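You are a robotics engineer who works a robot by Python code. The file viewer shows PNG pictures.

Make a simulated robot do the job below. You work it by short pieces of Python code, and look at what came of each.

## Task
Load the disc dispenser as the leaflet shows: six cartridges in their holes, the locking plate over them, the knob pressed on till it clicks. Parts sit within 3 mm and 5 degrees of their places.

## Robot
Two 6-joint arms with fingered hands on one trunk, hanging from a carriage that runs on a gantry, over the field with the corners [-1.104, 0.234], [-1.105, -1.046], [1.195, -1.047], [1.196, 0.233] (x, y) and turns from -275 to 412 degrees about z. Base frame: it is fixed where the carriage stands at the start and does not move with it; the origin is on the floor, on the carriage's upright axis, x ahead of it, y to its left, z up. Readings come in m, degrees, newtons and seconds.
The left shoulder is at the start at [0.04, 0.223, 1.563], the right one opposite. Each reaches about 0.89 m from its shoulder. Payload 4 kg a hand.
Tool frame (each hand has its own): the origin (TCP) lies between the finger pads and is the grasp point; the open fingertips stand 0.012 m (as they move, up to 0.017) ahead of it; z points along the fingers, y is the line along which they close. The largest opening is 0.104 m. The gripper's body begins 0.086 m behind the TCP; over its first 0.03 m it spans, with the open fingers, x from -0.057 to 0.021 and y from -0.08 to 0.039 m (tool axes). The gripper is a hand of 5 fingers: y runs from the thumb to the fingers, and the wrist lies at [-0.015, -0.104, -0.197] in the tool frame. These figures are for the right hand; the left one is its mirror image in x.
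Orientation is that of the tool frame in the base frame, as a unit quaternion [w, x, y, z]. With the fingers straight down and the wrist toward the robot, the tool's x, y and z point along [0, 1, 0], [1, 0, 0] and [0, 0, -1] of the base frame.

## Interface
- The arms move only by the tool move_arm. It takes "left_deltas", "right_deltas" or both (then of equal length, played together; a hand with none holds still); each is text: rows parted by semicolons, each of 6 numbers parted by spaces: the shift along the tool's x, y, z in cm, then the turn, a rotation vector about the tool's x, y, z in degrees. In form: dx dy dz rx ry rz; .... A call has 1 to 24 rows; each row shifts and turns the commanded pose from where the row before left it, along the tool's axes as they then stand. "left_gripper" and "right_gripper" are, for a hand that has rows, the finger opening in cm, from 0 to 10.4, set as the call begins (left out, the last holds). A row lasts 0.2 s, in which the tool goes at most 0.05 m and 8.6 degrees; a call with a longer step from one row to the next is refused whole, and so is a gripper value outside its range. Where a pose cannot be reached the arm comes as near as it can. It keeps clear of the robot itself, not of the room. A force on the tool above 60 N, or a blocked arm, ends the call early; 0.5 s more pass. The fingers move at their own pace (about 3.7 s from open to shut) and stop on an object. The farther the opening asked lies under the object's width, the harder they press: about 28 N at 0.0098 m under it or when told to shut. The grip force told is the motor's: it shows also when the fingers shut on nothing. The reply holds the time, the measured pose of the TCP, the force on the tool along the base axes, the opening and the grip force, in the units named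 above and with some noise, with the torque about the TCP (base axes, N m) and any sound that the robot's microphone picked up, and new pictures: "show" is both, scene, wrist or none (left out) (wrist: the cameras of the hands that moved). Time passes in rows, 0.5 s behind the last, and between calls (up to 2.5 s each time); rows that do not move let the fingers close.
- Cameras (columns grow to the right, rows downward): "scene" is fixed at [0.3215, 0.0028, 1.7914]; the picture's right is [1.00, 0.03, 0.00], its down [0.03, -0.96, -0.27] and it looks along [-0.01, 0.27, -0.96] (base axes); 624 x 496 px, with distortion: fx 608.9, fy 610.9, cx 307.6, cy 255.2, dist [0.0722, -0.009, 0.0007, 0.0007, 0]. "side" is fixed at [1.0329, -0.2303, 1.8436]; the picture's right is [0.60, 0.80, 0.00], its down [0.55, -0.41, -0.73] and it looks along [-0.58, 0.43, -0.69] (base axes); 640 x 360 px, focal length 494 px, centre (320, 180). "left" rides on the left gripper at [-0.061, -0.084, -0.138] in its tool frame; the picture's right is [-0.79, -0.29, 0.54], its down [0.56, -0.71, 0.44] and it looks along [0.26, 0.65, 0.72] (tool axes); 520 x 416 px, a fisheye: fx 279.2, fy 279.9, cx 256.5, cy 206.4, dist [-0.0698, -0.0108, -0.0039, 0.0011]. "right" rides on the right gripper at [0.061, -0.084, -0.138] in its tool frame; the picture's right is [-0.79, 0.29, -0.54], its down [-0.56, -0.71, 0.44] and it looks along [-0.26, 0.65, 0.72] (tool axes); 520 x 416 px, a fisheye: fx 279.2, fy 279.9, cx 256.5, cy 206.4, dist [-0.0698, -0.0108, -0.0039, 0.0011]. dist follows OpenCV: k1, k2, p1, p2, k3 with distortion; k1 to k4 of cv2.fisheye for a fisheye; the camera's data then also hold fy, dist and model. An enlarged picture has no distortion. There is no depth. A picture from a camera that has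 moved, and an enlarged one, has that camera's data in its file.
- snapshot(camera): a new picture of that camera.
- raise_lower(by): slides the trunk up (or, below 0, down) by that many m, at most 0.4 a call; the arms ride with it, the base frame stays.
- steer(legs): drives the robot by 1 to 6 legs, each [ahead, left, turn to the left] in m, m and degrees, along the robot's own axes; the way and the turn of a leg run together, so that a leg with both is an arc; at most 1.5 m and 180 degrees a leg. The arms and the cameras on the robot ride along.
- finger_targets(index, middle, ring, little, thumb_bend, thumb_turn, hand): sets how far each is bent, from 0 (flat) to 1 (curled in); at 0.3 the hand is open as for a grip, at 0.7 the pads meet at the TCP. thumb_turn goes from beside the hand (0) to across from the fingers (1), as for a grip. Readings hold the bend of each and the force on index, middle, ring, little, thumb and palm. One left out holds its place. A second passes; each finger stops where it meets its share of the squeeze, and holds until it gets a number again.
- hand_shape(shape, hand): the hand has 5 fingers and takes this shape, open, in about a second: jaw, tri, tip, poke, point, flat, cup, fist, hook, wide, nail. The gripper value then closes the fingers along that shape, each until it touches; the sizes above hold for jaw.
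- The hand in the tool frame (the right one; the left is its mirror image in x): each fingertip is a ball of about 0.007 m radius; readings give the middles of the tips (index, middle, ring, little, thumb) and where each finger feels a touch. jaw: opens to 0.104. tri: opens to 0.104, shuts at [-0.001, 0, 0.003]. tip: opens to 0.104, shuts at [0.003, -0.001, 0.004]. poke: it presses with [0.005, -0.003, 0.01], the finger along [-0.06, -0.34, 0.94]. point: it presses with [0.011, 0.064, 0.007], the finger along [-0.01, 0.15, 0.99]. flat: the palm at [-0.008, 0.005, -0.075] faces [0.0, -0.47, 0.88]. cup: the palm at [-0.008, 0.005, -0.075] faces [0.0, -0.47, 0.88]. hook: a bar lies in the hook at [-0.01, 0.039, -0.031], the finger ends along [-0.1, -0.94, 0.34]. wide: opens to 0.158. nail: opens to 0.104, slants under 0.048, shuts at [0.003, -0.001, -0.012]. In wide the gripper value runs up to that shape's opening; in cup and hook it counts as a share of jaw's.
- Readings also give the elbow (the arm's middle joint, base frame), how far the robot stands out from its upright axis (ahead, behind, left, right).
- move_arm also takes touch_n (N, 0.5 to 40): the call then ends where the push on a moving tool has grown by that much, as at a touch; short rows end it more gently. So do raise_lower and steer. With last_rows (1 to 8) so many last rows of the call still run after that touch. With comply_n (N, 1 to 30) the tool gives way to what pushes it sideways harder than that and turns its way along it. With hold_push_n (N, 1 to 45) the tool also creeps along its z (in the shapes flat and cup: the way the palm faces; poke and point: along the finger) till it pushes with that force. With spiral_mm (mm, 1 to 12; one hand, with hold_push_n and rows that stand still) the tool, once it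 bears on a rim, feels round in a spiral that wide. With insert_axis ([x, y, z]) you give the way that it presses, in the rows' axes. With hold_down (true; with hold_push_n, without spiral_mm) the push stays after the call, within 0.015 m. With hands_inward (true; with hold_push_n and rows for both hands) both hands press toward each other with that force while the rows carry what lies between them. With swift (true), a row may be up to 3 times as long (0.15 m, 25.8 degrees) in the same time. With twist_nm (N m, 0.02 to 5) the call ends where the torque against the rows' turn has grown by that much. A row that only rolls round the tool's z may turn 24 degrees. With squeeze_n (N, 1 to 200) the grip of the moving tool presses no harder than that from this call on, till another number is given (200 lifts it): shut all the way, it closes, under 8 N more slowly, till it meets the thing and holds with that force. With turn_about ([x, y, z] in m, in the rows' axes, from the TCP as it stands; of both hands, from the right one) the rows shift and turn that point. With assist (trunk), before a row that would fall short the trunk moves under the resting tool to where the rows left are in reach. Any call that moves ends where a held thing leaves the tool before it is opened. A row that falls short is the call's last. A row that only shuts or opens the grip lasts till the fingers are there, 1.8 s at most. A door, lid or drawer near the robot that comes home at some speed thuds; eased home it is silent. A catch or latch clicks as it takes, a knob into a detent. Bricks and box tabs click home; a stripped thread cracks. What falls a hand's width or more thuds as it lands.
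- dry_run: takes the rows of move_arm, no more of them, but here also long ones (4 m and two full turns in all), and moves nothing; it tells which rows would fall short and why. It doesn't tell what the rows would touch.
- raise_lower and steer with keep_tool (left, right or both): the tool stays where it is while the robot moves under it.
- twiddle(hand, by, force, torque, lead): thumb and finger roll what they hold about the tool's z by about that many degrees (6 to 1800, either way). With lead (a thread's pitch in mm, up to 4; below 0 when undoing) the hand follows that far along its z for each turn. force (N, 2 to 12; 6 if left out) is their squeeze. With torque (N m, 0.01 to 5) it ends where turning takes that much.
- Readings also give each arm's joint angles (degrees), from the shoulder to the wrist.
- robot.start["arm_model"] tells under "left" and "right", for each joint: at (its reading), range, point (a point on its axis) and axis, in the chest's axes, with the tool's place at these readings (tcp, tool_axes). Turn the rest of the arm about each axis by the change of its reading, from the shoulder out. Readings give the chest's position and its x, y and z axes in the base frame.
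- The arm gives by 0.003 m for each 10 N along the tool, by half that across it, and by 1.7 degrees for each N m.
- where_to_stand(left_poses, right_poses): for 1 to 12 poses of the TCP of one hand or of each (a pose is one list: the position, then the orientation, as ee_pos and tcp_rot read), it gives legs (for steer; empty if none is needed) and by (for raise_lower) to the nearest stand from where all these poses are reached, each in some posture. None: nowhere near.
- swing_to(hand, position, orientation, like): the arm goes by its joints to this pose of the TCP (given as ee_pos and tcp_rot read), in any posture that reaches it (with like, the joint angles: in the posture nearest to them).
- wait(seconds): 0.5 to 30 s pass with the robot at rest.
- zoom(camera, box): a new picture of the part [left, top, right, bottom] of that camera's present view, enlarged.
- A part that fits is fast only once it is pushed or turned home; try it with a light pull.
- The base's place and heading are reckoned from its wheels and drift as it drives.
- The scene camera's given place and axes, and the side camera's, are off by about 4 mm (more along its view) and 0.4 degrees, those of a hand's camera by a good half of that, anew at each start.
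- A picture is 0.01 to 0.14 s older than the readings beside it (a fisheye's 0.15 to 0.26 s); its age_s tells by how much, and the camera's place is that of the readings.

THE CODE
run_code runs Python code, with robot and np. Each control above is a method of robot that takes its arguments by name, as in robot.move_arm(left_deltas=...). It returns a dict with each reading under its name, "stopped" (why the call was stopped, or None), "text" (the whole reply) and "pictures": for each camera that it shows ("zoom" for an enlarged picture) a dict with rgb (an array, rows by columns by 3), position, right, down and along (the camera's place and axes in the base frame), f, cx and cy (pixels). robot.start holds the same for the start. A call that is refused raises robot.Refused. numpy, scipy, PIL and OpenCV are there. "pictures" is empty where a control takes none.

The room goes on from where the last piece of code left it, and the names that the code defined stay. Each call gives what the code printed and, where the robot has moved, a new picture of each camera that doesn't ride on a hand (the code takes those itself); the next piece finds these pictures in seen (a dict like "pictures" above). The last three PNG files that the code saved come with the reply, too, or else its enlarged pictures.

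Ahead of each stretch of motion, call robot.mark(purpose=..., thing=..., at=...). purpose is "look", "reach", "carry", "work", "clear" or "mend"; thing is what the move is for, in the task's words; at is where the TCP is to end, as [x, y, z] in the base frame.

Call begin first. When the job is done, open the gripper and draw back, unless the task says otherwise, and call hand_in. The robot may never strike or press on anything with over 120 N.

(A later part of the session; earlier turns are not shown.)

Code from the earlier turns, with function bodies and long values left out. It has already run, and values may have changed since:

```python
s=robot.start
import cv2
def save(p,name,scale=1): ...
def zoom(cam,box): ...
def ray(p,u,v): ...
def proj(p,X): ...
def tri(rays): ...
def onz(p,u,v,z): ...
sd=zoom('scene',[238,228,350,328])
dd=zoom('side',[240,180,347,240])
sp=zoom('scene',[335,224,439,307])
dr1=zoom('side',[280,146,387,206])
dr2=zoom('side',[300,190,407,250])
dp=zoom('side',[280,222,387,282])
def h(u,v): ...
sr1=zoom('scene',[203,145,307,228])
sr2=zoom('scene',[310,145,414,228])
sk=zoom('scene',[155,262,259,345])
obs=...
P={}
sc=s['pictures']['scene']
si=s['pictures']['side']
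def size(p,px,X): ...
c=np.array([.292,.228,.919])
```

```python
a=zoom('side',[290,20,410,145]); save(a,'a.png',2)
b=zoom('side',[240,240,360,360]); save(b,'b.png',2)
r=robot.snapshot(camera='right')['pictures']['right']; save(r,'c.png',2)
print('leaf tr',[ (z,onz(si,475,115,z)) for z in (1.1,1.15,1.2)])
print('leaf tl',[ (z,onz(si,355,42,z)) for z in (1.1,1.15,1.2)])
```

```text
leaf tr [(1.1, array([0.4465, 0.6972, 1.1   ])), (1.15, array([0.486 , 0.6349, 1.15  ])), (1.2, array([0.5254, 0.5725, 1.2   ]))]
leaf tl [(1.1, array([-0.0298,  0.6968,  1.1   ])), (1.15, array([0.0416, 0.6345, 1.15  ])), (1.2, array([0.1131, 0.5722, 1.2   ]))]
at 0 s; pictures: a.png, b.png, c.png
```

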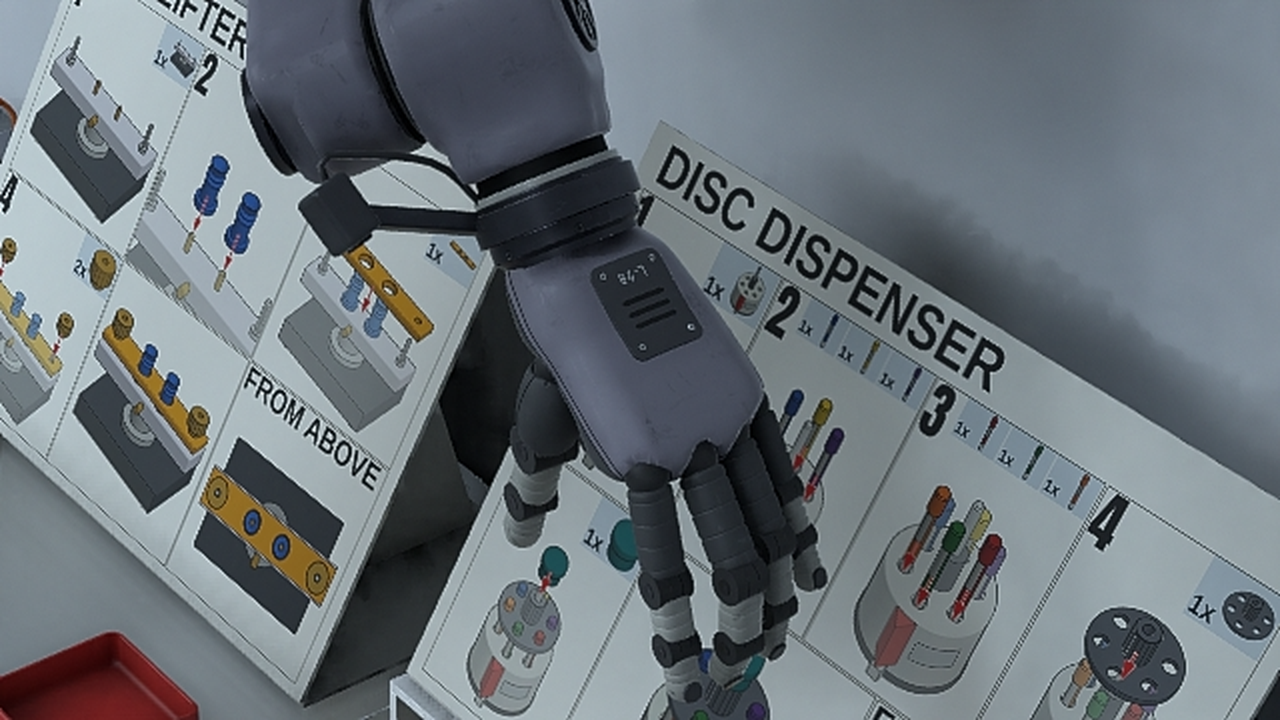

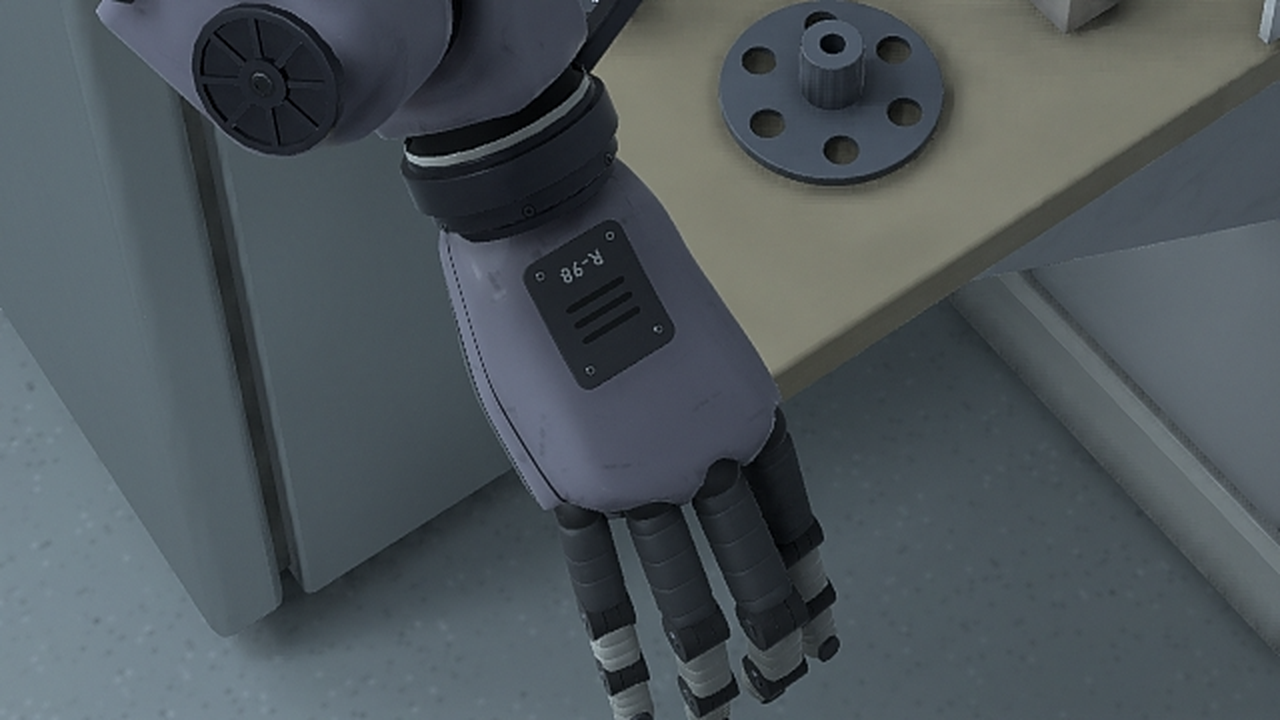

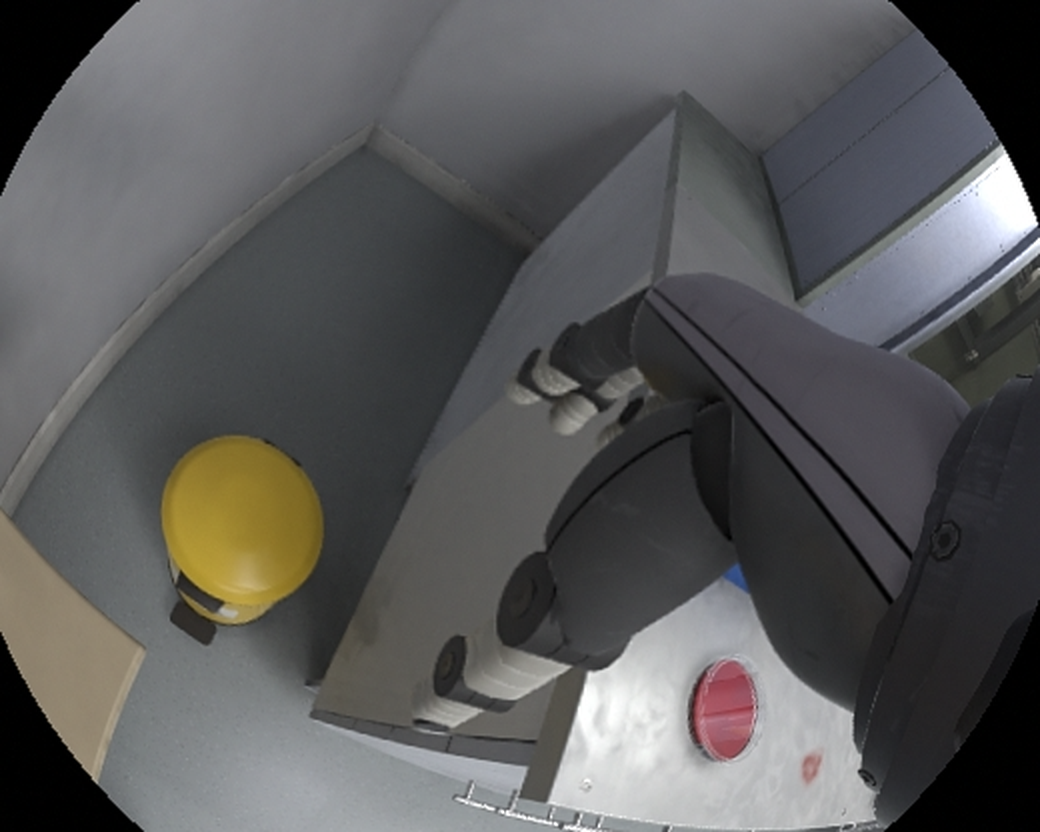

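```python
from scipy.spatial.transform import Rotation as Rot, Slerp
from scipy.optimize import least_squares
AM=s['arm_model']
def rodr(a,t):
    K=np.array([[0,-a[2],a[1]],[a[2],0,-a[0]],[-a[1],a[0],0]])
    return np.eye(3)+np.sin(t)*K+(1-np.cos(t))*K@K
MM={hd:dict(at=np.array(AM[hd]['at']),pt=np.array(AM[hd]['point']),ax=np.array(AM[hd]['axis']),tcp=np.array(AM[hd]['tcp']),T=np.array(AM[hd]['tool_axes']).T,rg=np.array(AM[hd]['range'])) for hd in AM}
def fk(hd,q,pts=False):
    m=MM[hd];R=np.eye(3);t=np.zeros(3);J=[];A=[]
    for i in range(7):
        J.append(R@m['pt'][i]+t);A.append(R@m['ax'][i])
        if i==2: continue
        a=m['ax'][i]/np.linalg.norm(m['ax'][i]);Ri=rodr(a,np.radians(q[i]-m['at'][i]))
        t=t+R@(m['pt'][i]-Ri@m['pt'][i]);R=R@Ri
    if pts: return R@m['tcp']+t,R@m['T'],np.array(J),np.array(A)
    return R@m['tcp']+t,R@m['T']
def Rz(d): return rodr([0,0,1],np.radians(d))
R0=np.array([[0,1,0],[1,0,0],[0,0,-1.]])
def Rt(psi): return Rz(psi)@R0
IDX=[0,1,3,4,5,6]
def ik(hd,p,R,q0,it=60):
    q=np.array(q0,float);m=MM[hd]
    for k in range(it):
        pp,RR,J,A=fk(hd,q,True)
        e=np.r_[p-pp,0.2*Rot.from_matrix(R@RR.T).as_rotvec()]
        if np.linalg.norm(e)<2e-4: break
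        Jm=np.array([np.r_[np.cross(A[i],pp-J[i]),0.2*A[i]] for i in IDX]).T
        dq=np.linalg.solve(Jm.T@Jm+1e-4*np.eye(6),Jm.T@e)
        dq*=min(1,0.4/np.abs(dq).max())
        q[IDX]+=np.degrees(dq);q=np.clip(q,m['rg'][:,0],m['rg'][:,1])
    return q,np.linalg.norm(e)
def ikw(hd,stand,p,R,q0):
    C=Rz(stand[3]);return ik(hd,C.T@(np.array(p)-np.array(stand[:3])),C.T@R,q0)
def margin(hd,q):
    m=MM[hd];return np.minimum(q-m['rg'][:,0],m['rg'][:,1]-q)[IDX].min()
rng=np.random.default_rng(0)
def allik(hd,stand,p,R,n=20):
    out=[]
    for i in range(n):
        m=MM[hd];q0=rng.uniform(m['rg'][:,0],m['rg'][:,1])*0.8
        q,e=ikw(hd,stand,p,R,q0)
        if e<1e-3 and not any(np.abs(q-o).max()<3 for o in out): out.append(q)
    return out
D=np.array([0.292,0.228])
TH=dict(blue=150,yellow=90,purple=30,red=-30,green=-90,orange=-150)
def hole(n,z): return np.r_[D+0.033*np.array([np.cos(np.radians(TH[n])),np.sin(np.radians(TH[n]))]),z]
np.set_printoptions(precision=0)
for st in [(0,0,1.562,0),(0.29,-0.15,1.5,90)]:
  for hd in ['left','right']:
    print(st,hd)
    for psi in range(-120,181,30):
        print('  ',psi,allik(hd,st,np.r_[D,0.96],Rt(st[3]+psi),10))
np.set_printoptions(precision=4)
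```

```text
(0, 0, 1.562, 0) left
   -120 [array([  -4.,    6.,    0.,   94.,   39., -108., -114.]), array([  -3.,   19.,    0.,   77., -131.,   97.,   53.])]
   -90 [array([ -11.,   22.,    0.,   82., -119.,   77.,   76.]), array([-13.,  11.,   0., 103.,  48., -88., -88.])]
   -60 [array([-21.,  11.,   0., 109.,  43., -68., -64.]), array([ -20.,   24.,    0.,   89., -117.,   56.,  101.])]
   -30 [array([ -27.,   22.,    0.,   97., -133.,   39.,  137.]), array([-28.,   3.,   0., 112.,  24., -52., -37.])]
   0 [array([-30.,  -9.,   0., 109.,  -5., -41.,  -4.])]
   30 [array([-29., -17.,   0., 101., -40., -40.,  42.]), array([ -30.,    5.,    0.,  113.,  161.,   53., -139.])]
   60 [array([-24., -21.,   0.,  94., -59., -55.,  78.]), array([ -25.,   -6.,    0.,  112.,  142.,   68., -115.])]
   90 [array([-16., -22.,   0.,  87., -61., -76., 103.]), array([-18., -10.,   0., 107., 133.,  88., -92.])]
   120 [array([ -7., -20.,   0.,  81., -51., -96., 126.]), array([ -8.,  -7.,   0.,  99., 139., 107., -66.])]
   150 [array([   0.,  -16.,    0.,   77.,  -33., -111.,  152.])]
   180 []
(0, 0, 1.562, 0) right
   -120 []
   -90 []
   -60 []
   -30 []
   0 []
   30 []
   60 []
   90 []
   120 []
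   150 []
   180 []
(0.29, -0.15, 1.5, 90) left
   -120 [array([  12.,  -11.,    0.,   74., -158.,  102.,   66.])]
   -90 [array([   2.,  -10.,    0.,   85., -153.,   87.,   89.])]
   -60 [array([  -7.,  -13.,    0.,   95., -159.,   71.,  113.])]
   -30 []
   0 []
   30 []
   60 []
   90 []
   120 []
   150 []
   180 []
(0.29, -0.15, 1.5, 90) right
   -120 []
   -90 []
   -60 []
   -30 []
   0 []
   30 []
   60 [array([  -7.,  -12.,    0.,   95., -158.,   72.,  113.])]
   90 [array([   2.,  -10.,    0.,   85., -153.,   88.,   89.])]
   120 [array([  12.,  -11.,    0.,   74., -157.,  102.,   65.])]
   150 []
   180 []
at 0 s; pictures: none, as the robot has not moved
```

```python
robot.mark(purpose='reach',thing='blue cartridge',at=[0.1715,0.368,0.943])
r=robot.hand_shape(shape='tri',hand='left')
print(r['text'])
a=zoom('side',[290,50,410,145]); save(a,'a.png',2)
b=zoom('scene',[260,20,400,130]); save(b,'b.png',2)
l=robot.snapshot(camera='left')['pictures']['left']; save(l,'c.png',2)
```

```text
time_s: 0.9
left_ee_pos: [0.3305, 0.3702, 1.1506]
left_tcp_rot: [0.0, 0.707, 0.707, -0.001]
left_force: [0.4, 0.2, -0.4]
left_torque: [0.01, -0.02, 0.01]
left_width: 0.1037
left_grip_force: 0.2
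left_shape: tri
left_bend: [0.3, 0.3, 0.92, 0.92, 0.3, 0.98]
left_finger forces: [0.1, 0.0, 0.1, 0.0, 0.0, 0.0]
left_fingertips: [[-0.011, 0.058, 0.0034], [0.0102, 0.0589, 0.0044], [0.026, -0.0081, -0.0501], [0.0414, -0.011, -0.0547], [-0.0005, -0.0592, 0.0018]]
left_joint angles: [-39.6, 52.6, 0.0, 134.9, 13.2, -53.9, 43.9]
left_elbow: [-0.0689, 0.4961, 1.3795]
right_ee_pos: [0.6194, 0.0489, 0.9816]
right_tcp_rot: [0.0, 0.707, 0.707, 0.0]
right_force: [0.4, 0.7, 0.1]
right_torque: [0.0, 0.02, 0.03]
right_width: 0.1037
right_grip_force: 0.0
right_shape: jaw
right_bend: [0.3, 0.3, 0.3, 0.3, 0.3, 0.98]
right_finger forces: [0.0, 0.0, 0.0, 0.0, 0.0, 0.1]
right_fingertips: [[0.0109, 0.0583, 0.0028], [-0.0096, 0.059, 0.0047], [-0.031, 0.0591, -0.0004], [-0.0548, 0.0553, -0.018], [0.0001, -0.0586, 0.002]]
right_joint angles: [48.1, -18.7, 0.0, 12.9, 141.6, 30.3, -141.9]
right_elbow: [0.302, -0.1138, 1.364]
trunk travel left (down, up): [-0.736, 0.064]
robot x, y, heading: [0.004, -0.0017, -0.0]
stands out: [0.696, 0.146, 0.578, 0.293]
chest position: [-0.0002, 0.0003, 1.5617]
chest axes: [[1.0, 0.0, 0.0], [0.0, 1.0, 0.0], [0.0, 0.0, 1.0]]
at 1 s; pictures: scene, side, a.png, b.png, c.png
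```

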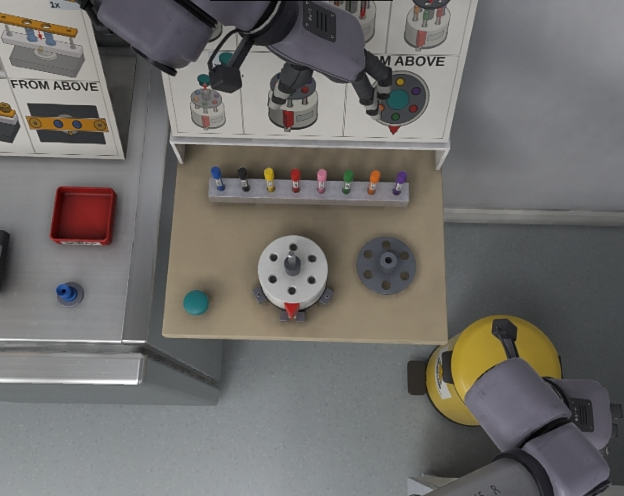

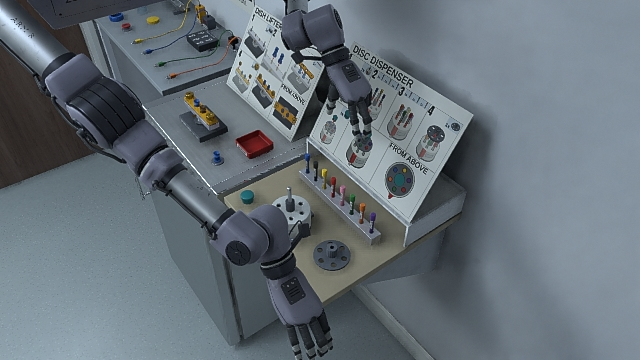

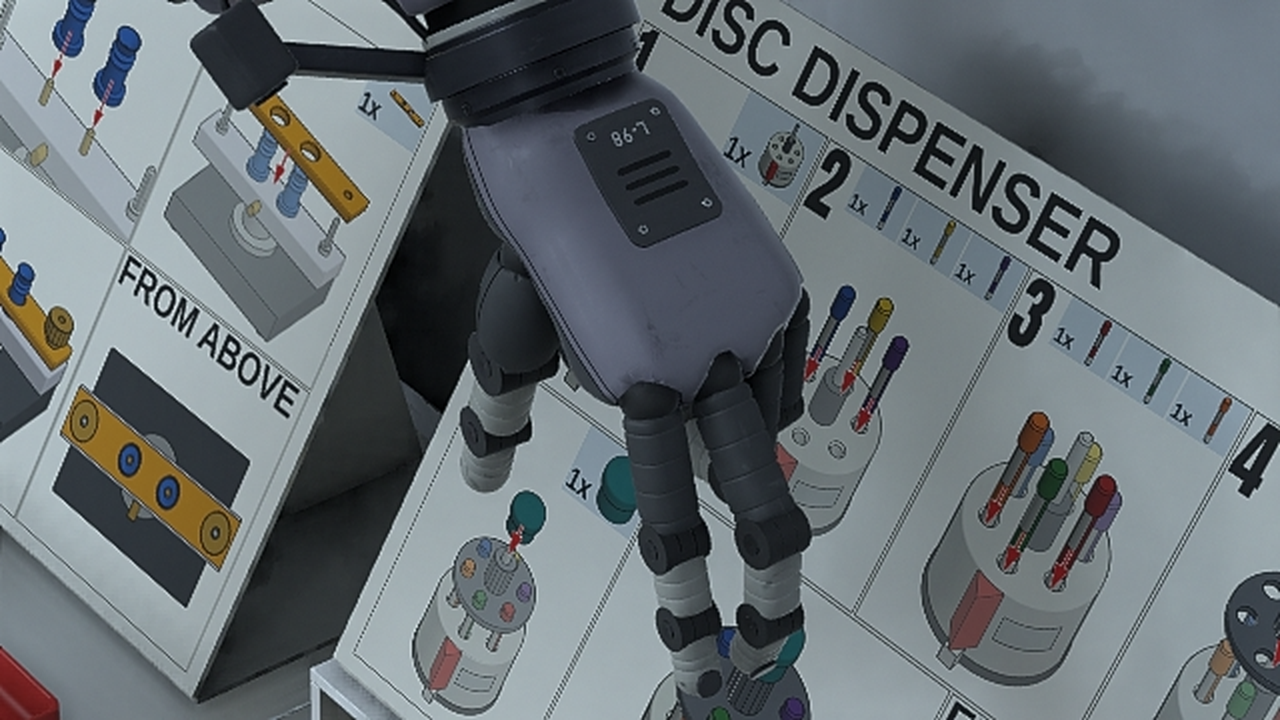

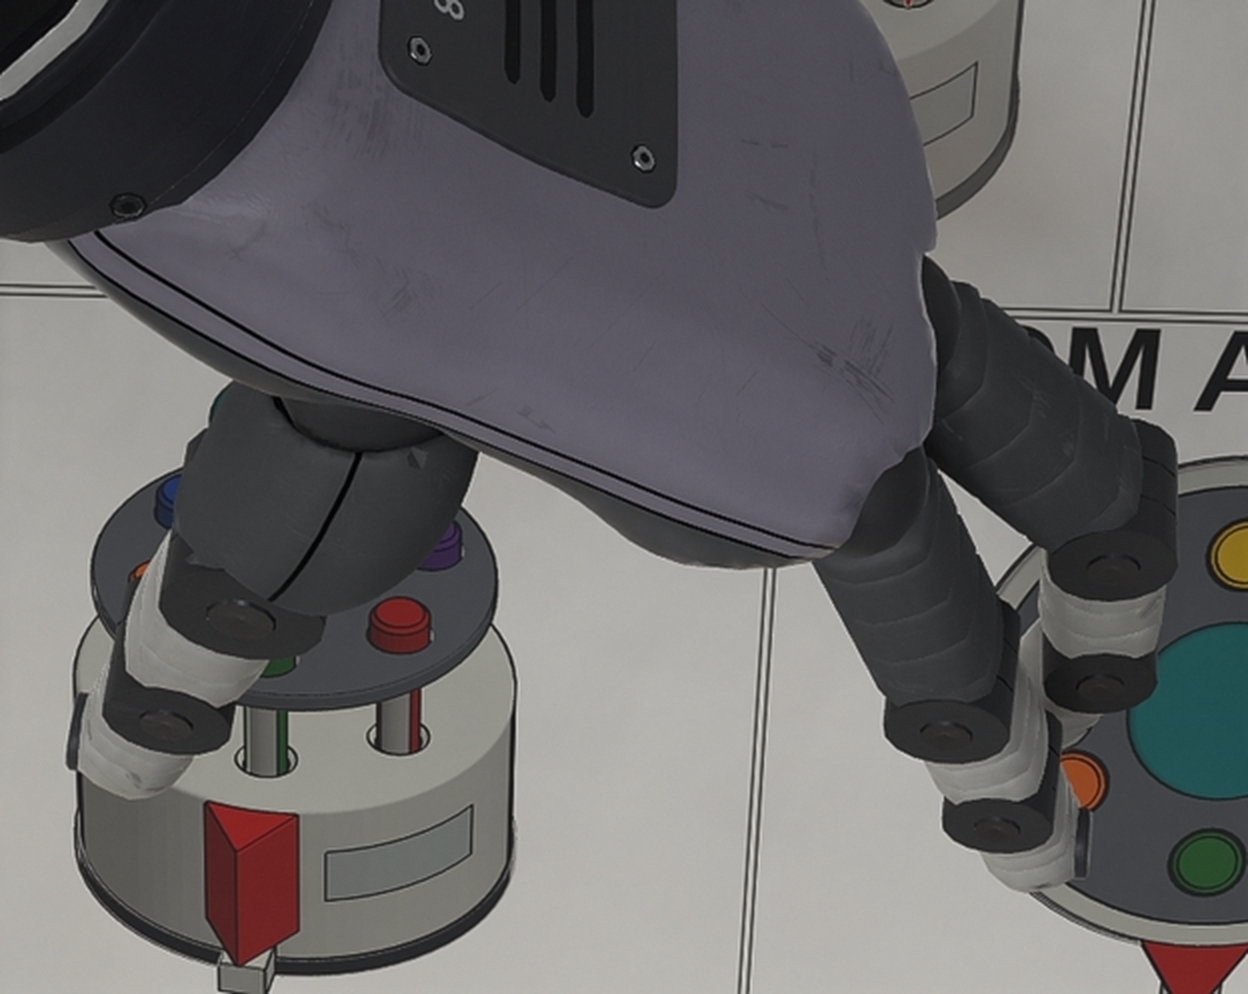

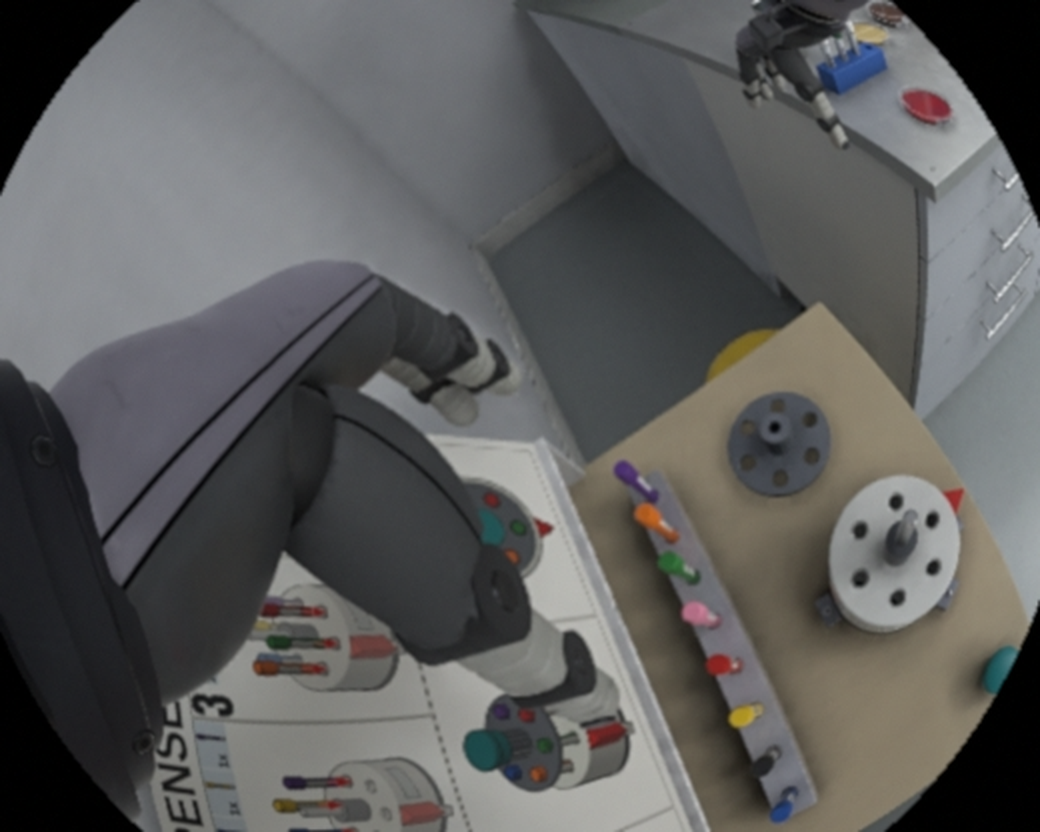

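```python
RX=dict(blue=.1715,yellow=.2515,red=.2914,green=.3713,orange=.4111,purple=.451)
PS=dict(blue=45,yellow=0,purple=-30,red=8,green=-50,orange=115)
poses=[]
for n in ['blue','yellow','purple','red','green','orange']:
    poses+=[(n+'R',[RX[n],.368,.943],PS[n]),(n+'Ru',[RX[n],.368,1.0],PS[n]),(n+'Hu',hole(n,1.06),PS[n]),(n+'H',hole(n,.955),PS[n])]
poses+=[('green140',hole('green',.955),140),('green140u',hole('green',1.06),140),('green140R',[RX['green'],.368,.943],140),('plate',[.437,.252,.882],60),('plateu',[.292,.228,1.04],60),('knob',[.146,.181,.872],0),('knobu',[.292,.228,1.04],0),('red-90',hole('red',.955),-90)]
qs=np.array(r['left_joint angles'])
def ev(st,verbose=False):
    res=[]
    for n,p,psi in poses:
        q0=np.array([-20,0,0,100,np.clip(-(psi-st[3]),-50,40),-55,psi-st[3]])
        q,e=ikw('left',st,p,Rt(psi),q0)
        m=margin('left',q) if e<1e-3 else -e*1000
        _,_,J,_=fk('left',q,True);el=Rz(st[3])@J[3]+st[:3]
        res.append((m,abs(q[5])))
        if verbose: print(n,psi,np.round(q),round(m),np.round(el,2))
    return np.array(res)
out=[]
for x in (0.05,0,-0.05,-0.1):
  for y in (0,-0.05,-0.1,-0.15):
    for z in (1.562,1.51):
      for hdg in (0,):
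        e=ev((x,y,z,hdg));out.append((e[:,0].min(),e[:,1].min(),x,y,z,hdg))
for o in sorted(out,reverse=True)[:12]: print(np.round(o,2))
ev((0,-0.12,1.562,0),True)
```

```text
[-24.3    6.8    0.05  -0.05   1.56   0.  ]
[-25.64  12.73   0.    -0.05   1.56   0.  ]
[-26.73  20.66  -0.1    0.     1.56   0.  ]
[-31.3    6.54   0.05  -0.1    1.56   0.  ]
[-31.84  22.4   -0.1   -0.05   1.56   0.  ]
[-32.8   18.    -0.05  -0.05   1.56   0.  ]
[-39.41  12.72   0.    -0.1    1.56   0.  ]
[-40.75  18.17  -0.05  -0.1    1.56   0.  ]
[-43.62  21.9   -0.1   -0.15   1.56   0.  ]
[-45.11  17.14  -0.05  -0.15   1.56   0.  ]
[-46.82   0.78   0.05  -0.15   1.56   0.  ]
[-47.94  16.27  -0.05   0.     1.56   0.  ]
blueR 45 [-46.  28.   0.  94. -28. -33.  91.] 20 [-0.16  0.27  1.33]
blueRu 45 [-55.  38.   0. 107. -25. -41.  97.] 11 [-0.17  0.31  1.38]
blueHu 45 [-35.   7.   0. 124. -24. -65.  56.] 20 [-0.13  0.15  1.27]
blueH 45 [-32.   5.   0. 101. -31. -48.  65.] 28 [-0.11  0.13  1.25]
yellowR 0 [-38.  38.   0.  94.  31. -19.   8.] 28 [-0.1   0.32  1.33]
yellowRu 0 [-48.  48.   0. 103.  14. -17.  35.] 18 [-0.11  0.36  1.39]
yellowHu 0 [-41.  36.   0. 123.  10. -43.  28.] 21 [-0.12  0.31  1.33]
yellowH 0 [-32.  22.   0. 104.  14. -34.   9.] 34 [-0.1   0.23  1.27]
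purpleR -30 [  9.  33.   0.  60.  67. -52. -62.] 56 [0.12 0.29 1.28]
purpleRu -30 [  3.  38.   0.  76.  66. -55. -49.] 60 [0.08 0.31 1.29]
purpleHu -30 [-33.  45.   0. 121.  44. -44. -12.] 23 [-0.07  0.34  1.34]
purpleH -30 [-24.  28.   0. 102.  48. -44. -35.] 42 [-0.06  0.27  1.27]
redR 8 [-31.  34.   0.  92.  20. -25.  19.] 35 [-0.08  0.3   1.3 ]
redRu 8 [-39.  43.   0. 102.  14. -27.  36.] 27 [-0.09  0.34  1.35]
redHu 8 [-30.  14.   0. 124.   1. -58.  19.] 20 [-0.1   0.19  1.26]
redH 8 [-26.   9.   0. 103.  -1. -40.  15.] 32 [-0.08  0.16  1.24]
greenR -50 [ -0.  39.   0.  67.  80. -61. -81.] 54 [0.07 0.32 1.29]
greenRu -50 [ -8.  47.   0.  82.  83. -59. -70.] 56 [0.04 0.35 1.32]
greenHu -50 [-33.  41.   0. 125.  54. -54. -35.] 19 [-0.07  0.33  1.33]
greenH -50 [-25.  26.   0. 105.  54. -55. -56.] 39 [-0.06  0.25  1.27]
orangeR 115 [ 16.  12.   0.  52. -23. -83. 116.] 32 [0.16 0.17 1.25]
orangeRu 115 [ 13.  13.   0.  68. -21. -94. 112.] 21 [0.14 0.18 1.24]
orangeHu 115 [ -14.   -9.    0.  109.  -45. -107.  105.] 8 [-0.01  0.05  1.22]
orangeH 115 [-13.  -7.   0.  89. -40. -93. 118.] 16 [-0.01  0.06  1.22]
green140 140 [  -2.   -6.    0.   80.  -29. -107.  140.] 8 [0.06 0.07 1.22]
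green140u 140 [  -2.   -8.    0.  100.  -36. -115.  128.] -44 [0.06 0.06 1.22]
green140R 140 [ 17.  13.   0.  51. -13. -95. 135.] 20 [0.17 0.18 1.25]
plate 60 [  5.   2.   0.  55. -41. -48.  85.] 25 [0.1  0.12 1.22]
plateu 60 [-26.  -2.   0. 115. -35. -71.  65.] 21 [-0.08  0.09  1.24]
knob 0 [-44.   5.   0.  93.   4. -12.   1.] 22 [-0.17  0.13  1.29]
knobu 0 [-37.  23.   0. 122.   8. -48.  16.] 22 [-0.13  0.24  1.29]
red-90 -90 [ -6.  26.   0.  90.  63. -85. -94.] 30 [0.04 0.25 1.25]
at 1 s; pictures: none, as the robot has not moved
```

```python
robot.mark(purpose='reach',thing='blue cartridge',at=[0.1715,0.368,0.943])
r=robot.steer(legs=[[-0.05,-0.10,0]])
print(r['text'])
l=robot.snapshot(camera='left')['pictures']['left']; save(l,'c.png',2)
```

```text
time_s: 2.3
left_ee_pos: [0.2817, 0.2706, 1.1503]
left_tcp_rot: [0.0, 0.707, 0.707, -0.001]
left_force: [-0.4, 0.4, 0.9]
left_torque: [-0.03, 0.0, 0.0]
left_width: 0.1037
left_grip_force: 0.1
left_shape: tri
left_bend: [0.3, 0.3, 0.95, 0.96, 0.3, 0.98]
left_finger forces: [0.0, 0.0, 0.1, 0.1, 0.0, 0.2]
left_fingertips: [[-0.011, 0.058, 0.0034], [0.0102, 0.0589, 0.0044], [0.0259, -0.0067, -0.0547], [0.0414, -0.0096, -0.0608], [-0.0009, -0.0603, 0.0016]]
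left_joint angles: [-39.6, 52.5, 0.0, 134.9, 13.2, -53.9, 43.9]
left_elbow: [-0.12, 0.3947, 1.3839]
right_ee_pos: [0.5716, -0.0501, 0.9823]
right_tcp_rot: [0.0, 0.707, 0.707, 0.001]
right_force: [-0.7, 0.4, -0.8]
right_torque: [-0.05, 0.0, -0.04]
right_width: 0.1037
right_grip_force: 0.0
right_shape: jaw
right_bend: [0.3, 0.3, 0.3, 0.3, 0.3, 0.98]
right_finger forces: [0.0, 0.0, 0.1, 0.0, 0.1, 0.0]
right_fingertips: [[0.0109, 0.0583, 0.0028], [-0.0096, 0.059, 0.0047], [-0.031, 0.0591, -0.0004], [-0.0548, 0.0553, -0.018], [0.0001, -0.0586, 0.002]]
right_joint angles: [48.1, -18.7, 0.0, 12.9, 141.6, 30.3, -141.9]
right_elbow: [0.2521, -0.2129, 1.3678]
trunk travel left (down, up): [-0.736, 0.064]
robot x, y, heading: [-0.0498, -0.0995, 0.0]
stands out: [0.696, 0.146, 0.578, 0.293]
chest position: [-0.0483, -0.0991, 1.5626]
chest axes: [[1.0, -0.0001, -0.0001], [0.0001, 1.0, 0.0], [0.0001, 0.0, 1.0]]
at 2 s; pictures: scene, side, c.png
```

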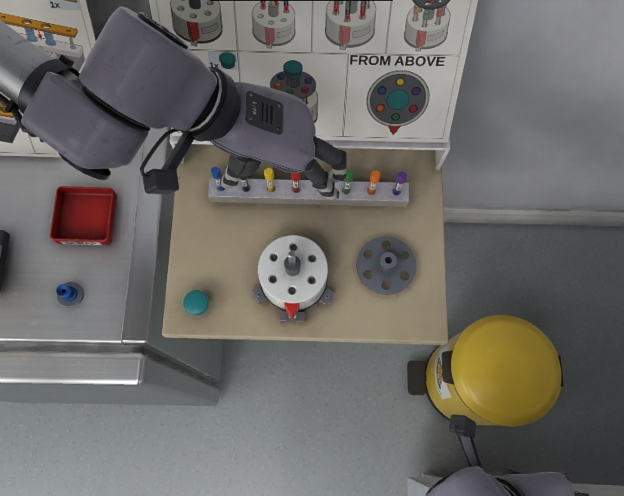

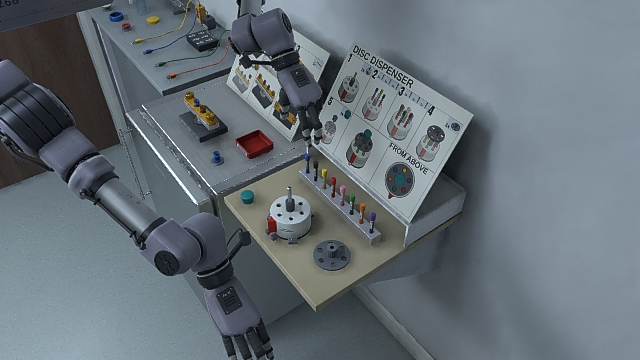

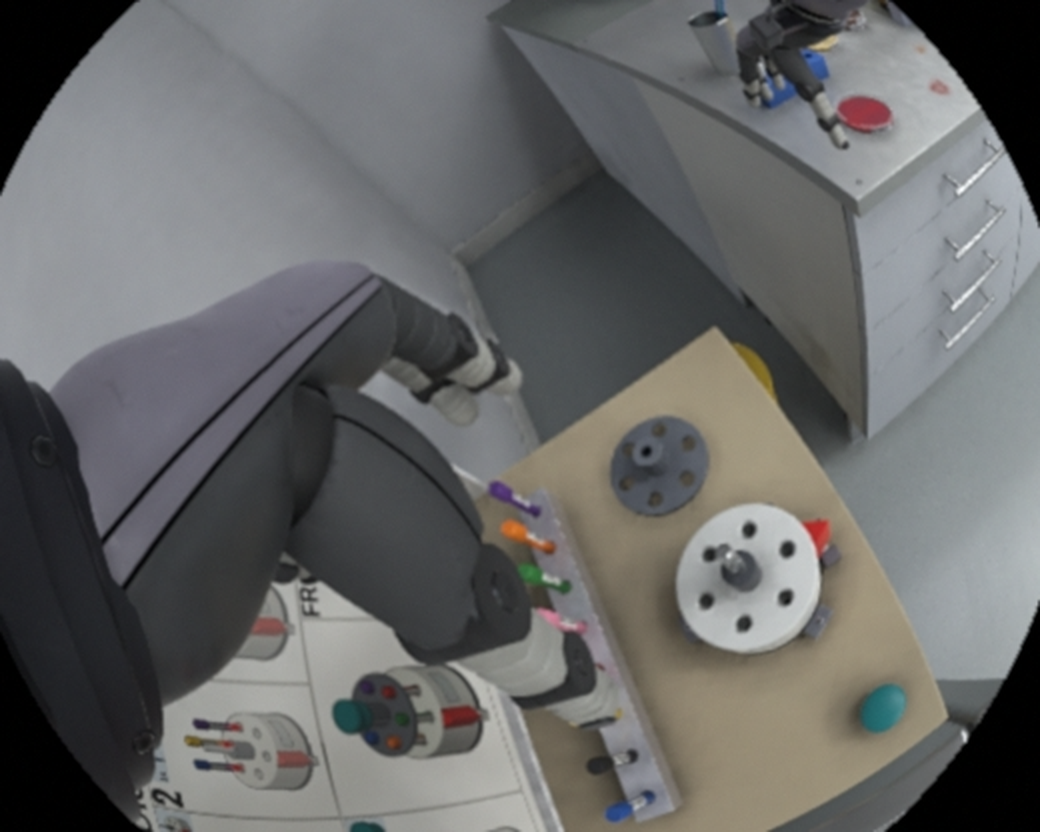

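```python
a=zoom('side',[300,35,480,230])
src=proj(a,[[0.113,0.572,1.2],[0.525,0.572,1.2],[0.5225,0.4224,0.9408],[0.1,0.4244,0.933]]).astype(np.float32)
# rectify from several sharper zooms
W,H=1260,900
uu,vv=np.meshgrid(np.linspace(0,1,W),np.linspace(0,1,H))
X=np.stack([0.095+uu*0.44,0.575-vv*0.155,1.205-vv*0.27],-1).reshape(-1,3)
out=np.zeros((H,W,3),np.uint8)
for box in ([300,35,480,136],[300,128,480,229]):
    p=zoom('side',box);uv=proj(p,X).astype(np.float32).reshape(H,W,2)
    im=cv2.remap(p['rgb'],uv[...,0],uv[...,1],cv2.INTER_CUBIC);m=(uv[...,0]>1)&(uv[...,0]<638)&(uv[...,1]>1)&(uv[...,1]<358);out[m]=im[m]
save(out,'a.png')
r1=r
l1d=zoom('left',[330,245,425,332]);save(l1d,'b.png',2)
l1p=zoom('left',[240,195,360,291]);save(l1p,'c.png',2)
print({k:v for k,v in l1d.items() if k!='rgb'})
print({k:v for k,v in l.items() if k!='rgb'})
zz=robot.zoom(camera='left',box=[330,245,425,332]);print(zz.keys(),zz['text'])
print(repr(r['left_tcp_rot']),repr(r['left_ee_pos']))
```

```text
{'position': array([0.1967, 0.2098, 1.2877]), 'right': array([-0.2895, -0.7886, -0.5425]), 'down': array([-0.7049,  0.5591, -0.4364]), 'along': array([ 0.6475,  0.2561, -0.7178]), 'f': 968.1, 'cx': -264.6, 'cy': -101.0, 'age_s': 0.217}
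{'position': array([0.1967, 0.2098, 1.2877]), 'right': array([-0.2895, -0.7886, -0.5425]), 'down': array([-0.7049,  0.5591, -0.4364]), 'along': array([ 0.6475,  0.2561, -0.7178]), 'f': 279.2, 'cx': 256.5, 'cy': 206.4, 'fy': 279.9, 'dist': array([-0.0698, -0.0108, -0.0039,  0.0011]), 'model': 'fisheye', 'age_s': 0.217}
dict_keys(['stopped', 'text', '3.47 times; it has an f, cx and cy of its own', 'pictures']) 3.47 times; it has an f, cx and cy of its own
[0.0, 0.707, 0.707, -0.001] [0.2817, 0.2706, 1.1503]
at 2 s; pictures: a.png, b.png, c.png
```

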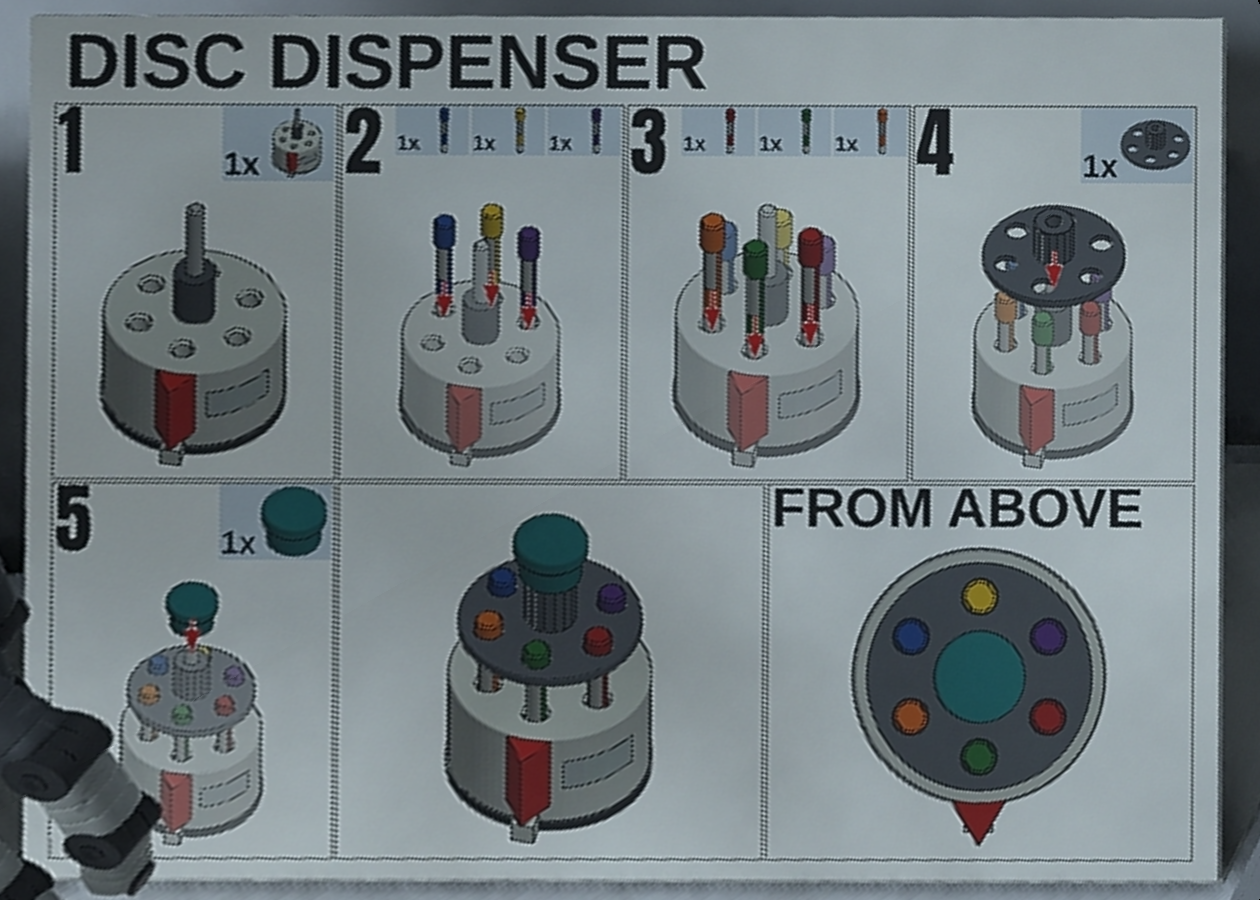

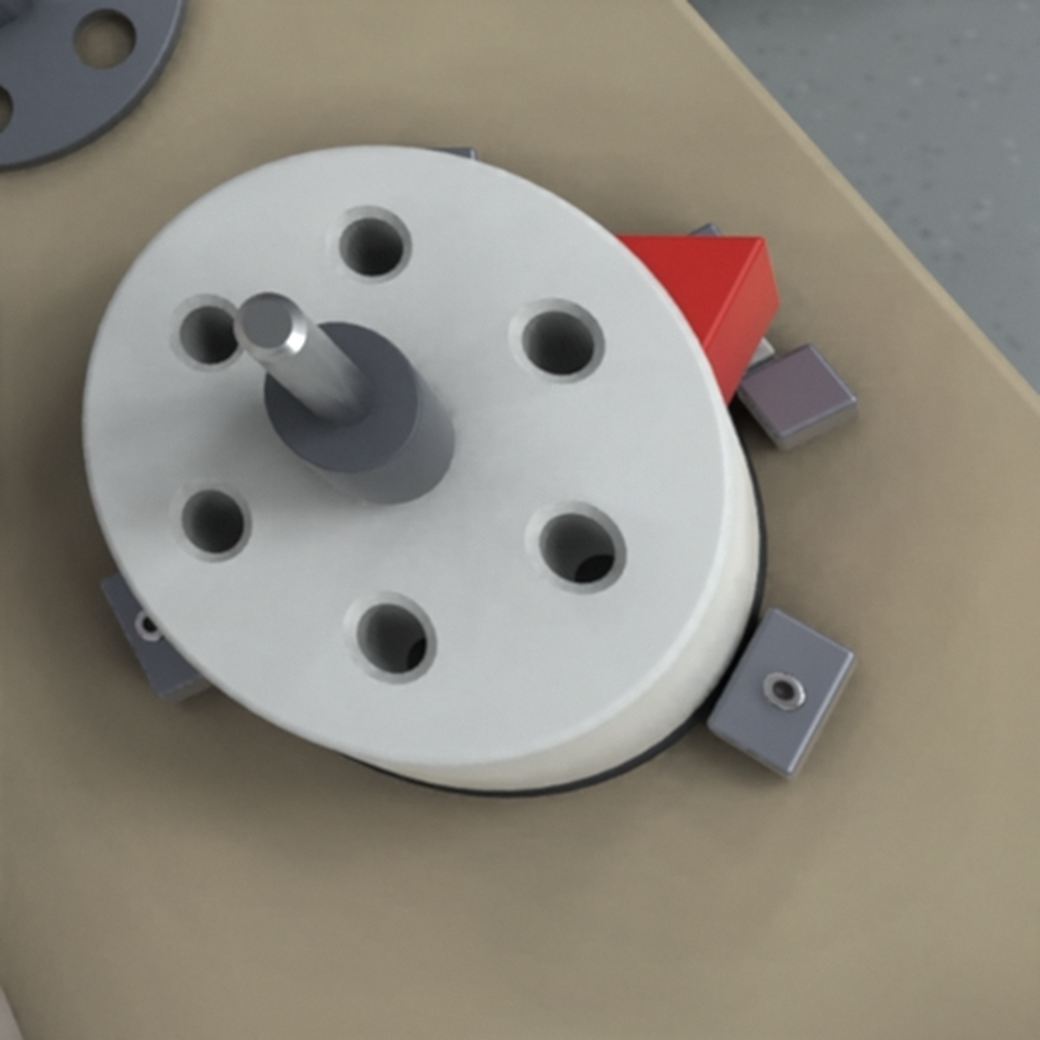

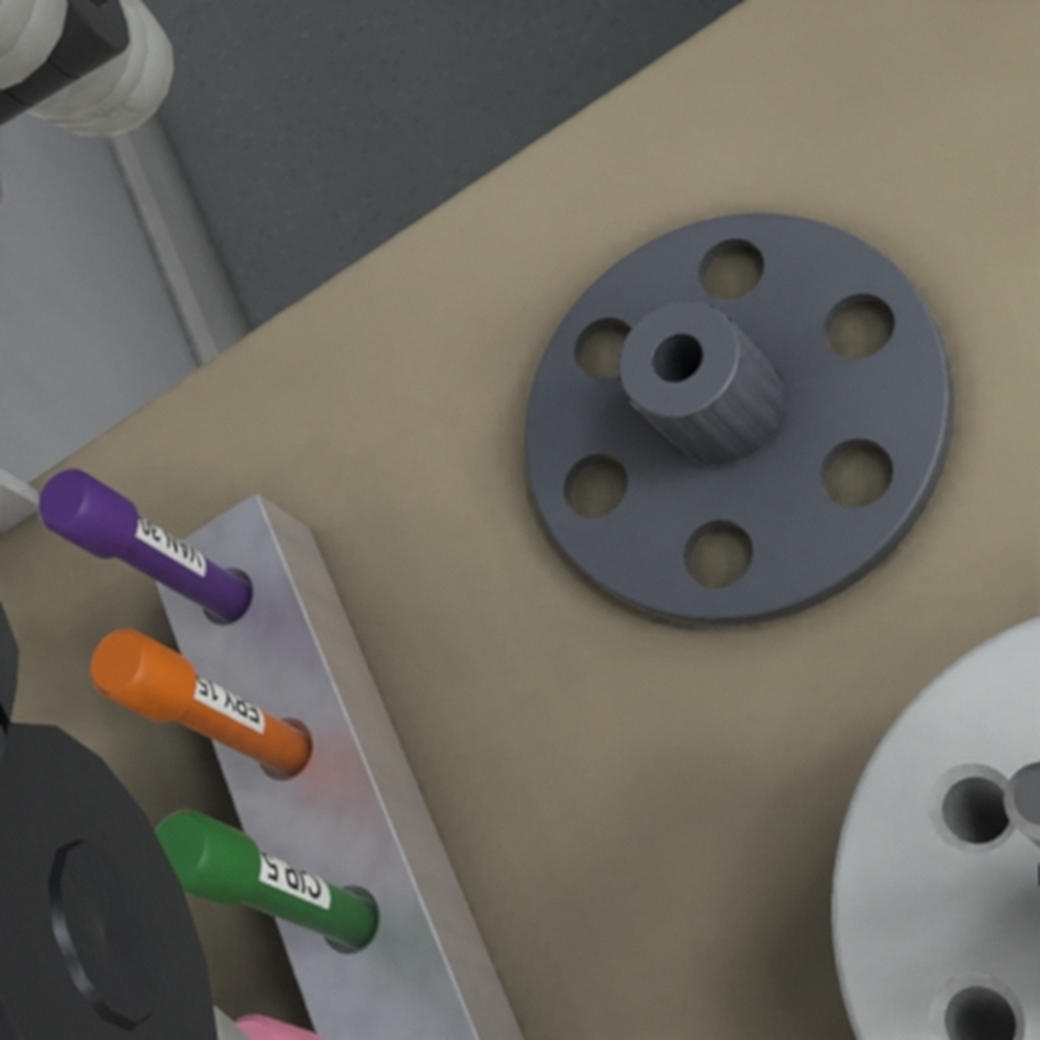

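```python
l1r=zoom('left',[280,345,360,416]);save(l1r,'a.png',2)
l1k=zoom('left',[405,320,480,390]);save(l1k,'b.png',2)
dd2=zoom('side',[240,183,347,243]); save(dd2,'c.png',2)
```

```text
at 2 s; pictures: a.png, b.png, c.png
```

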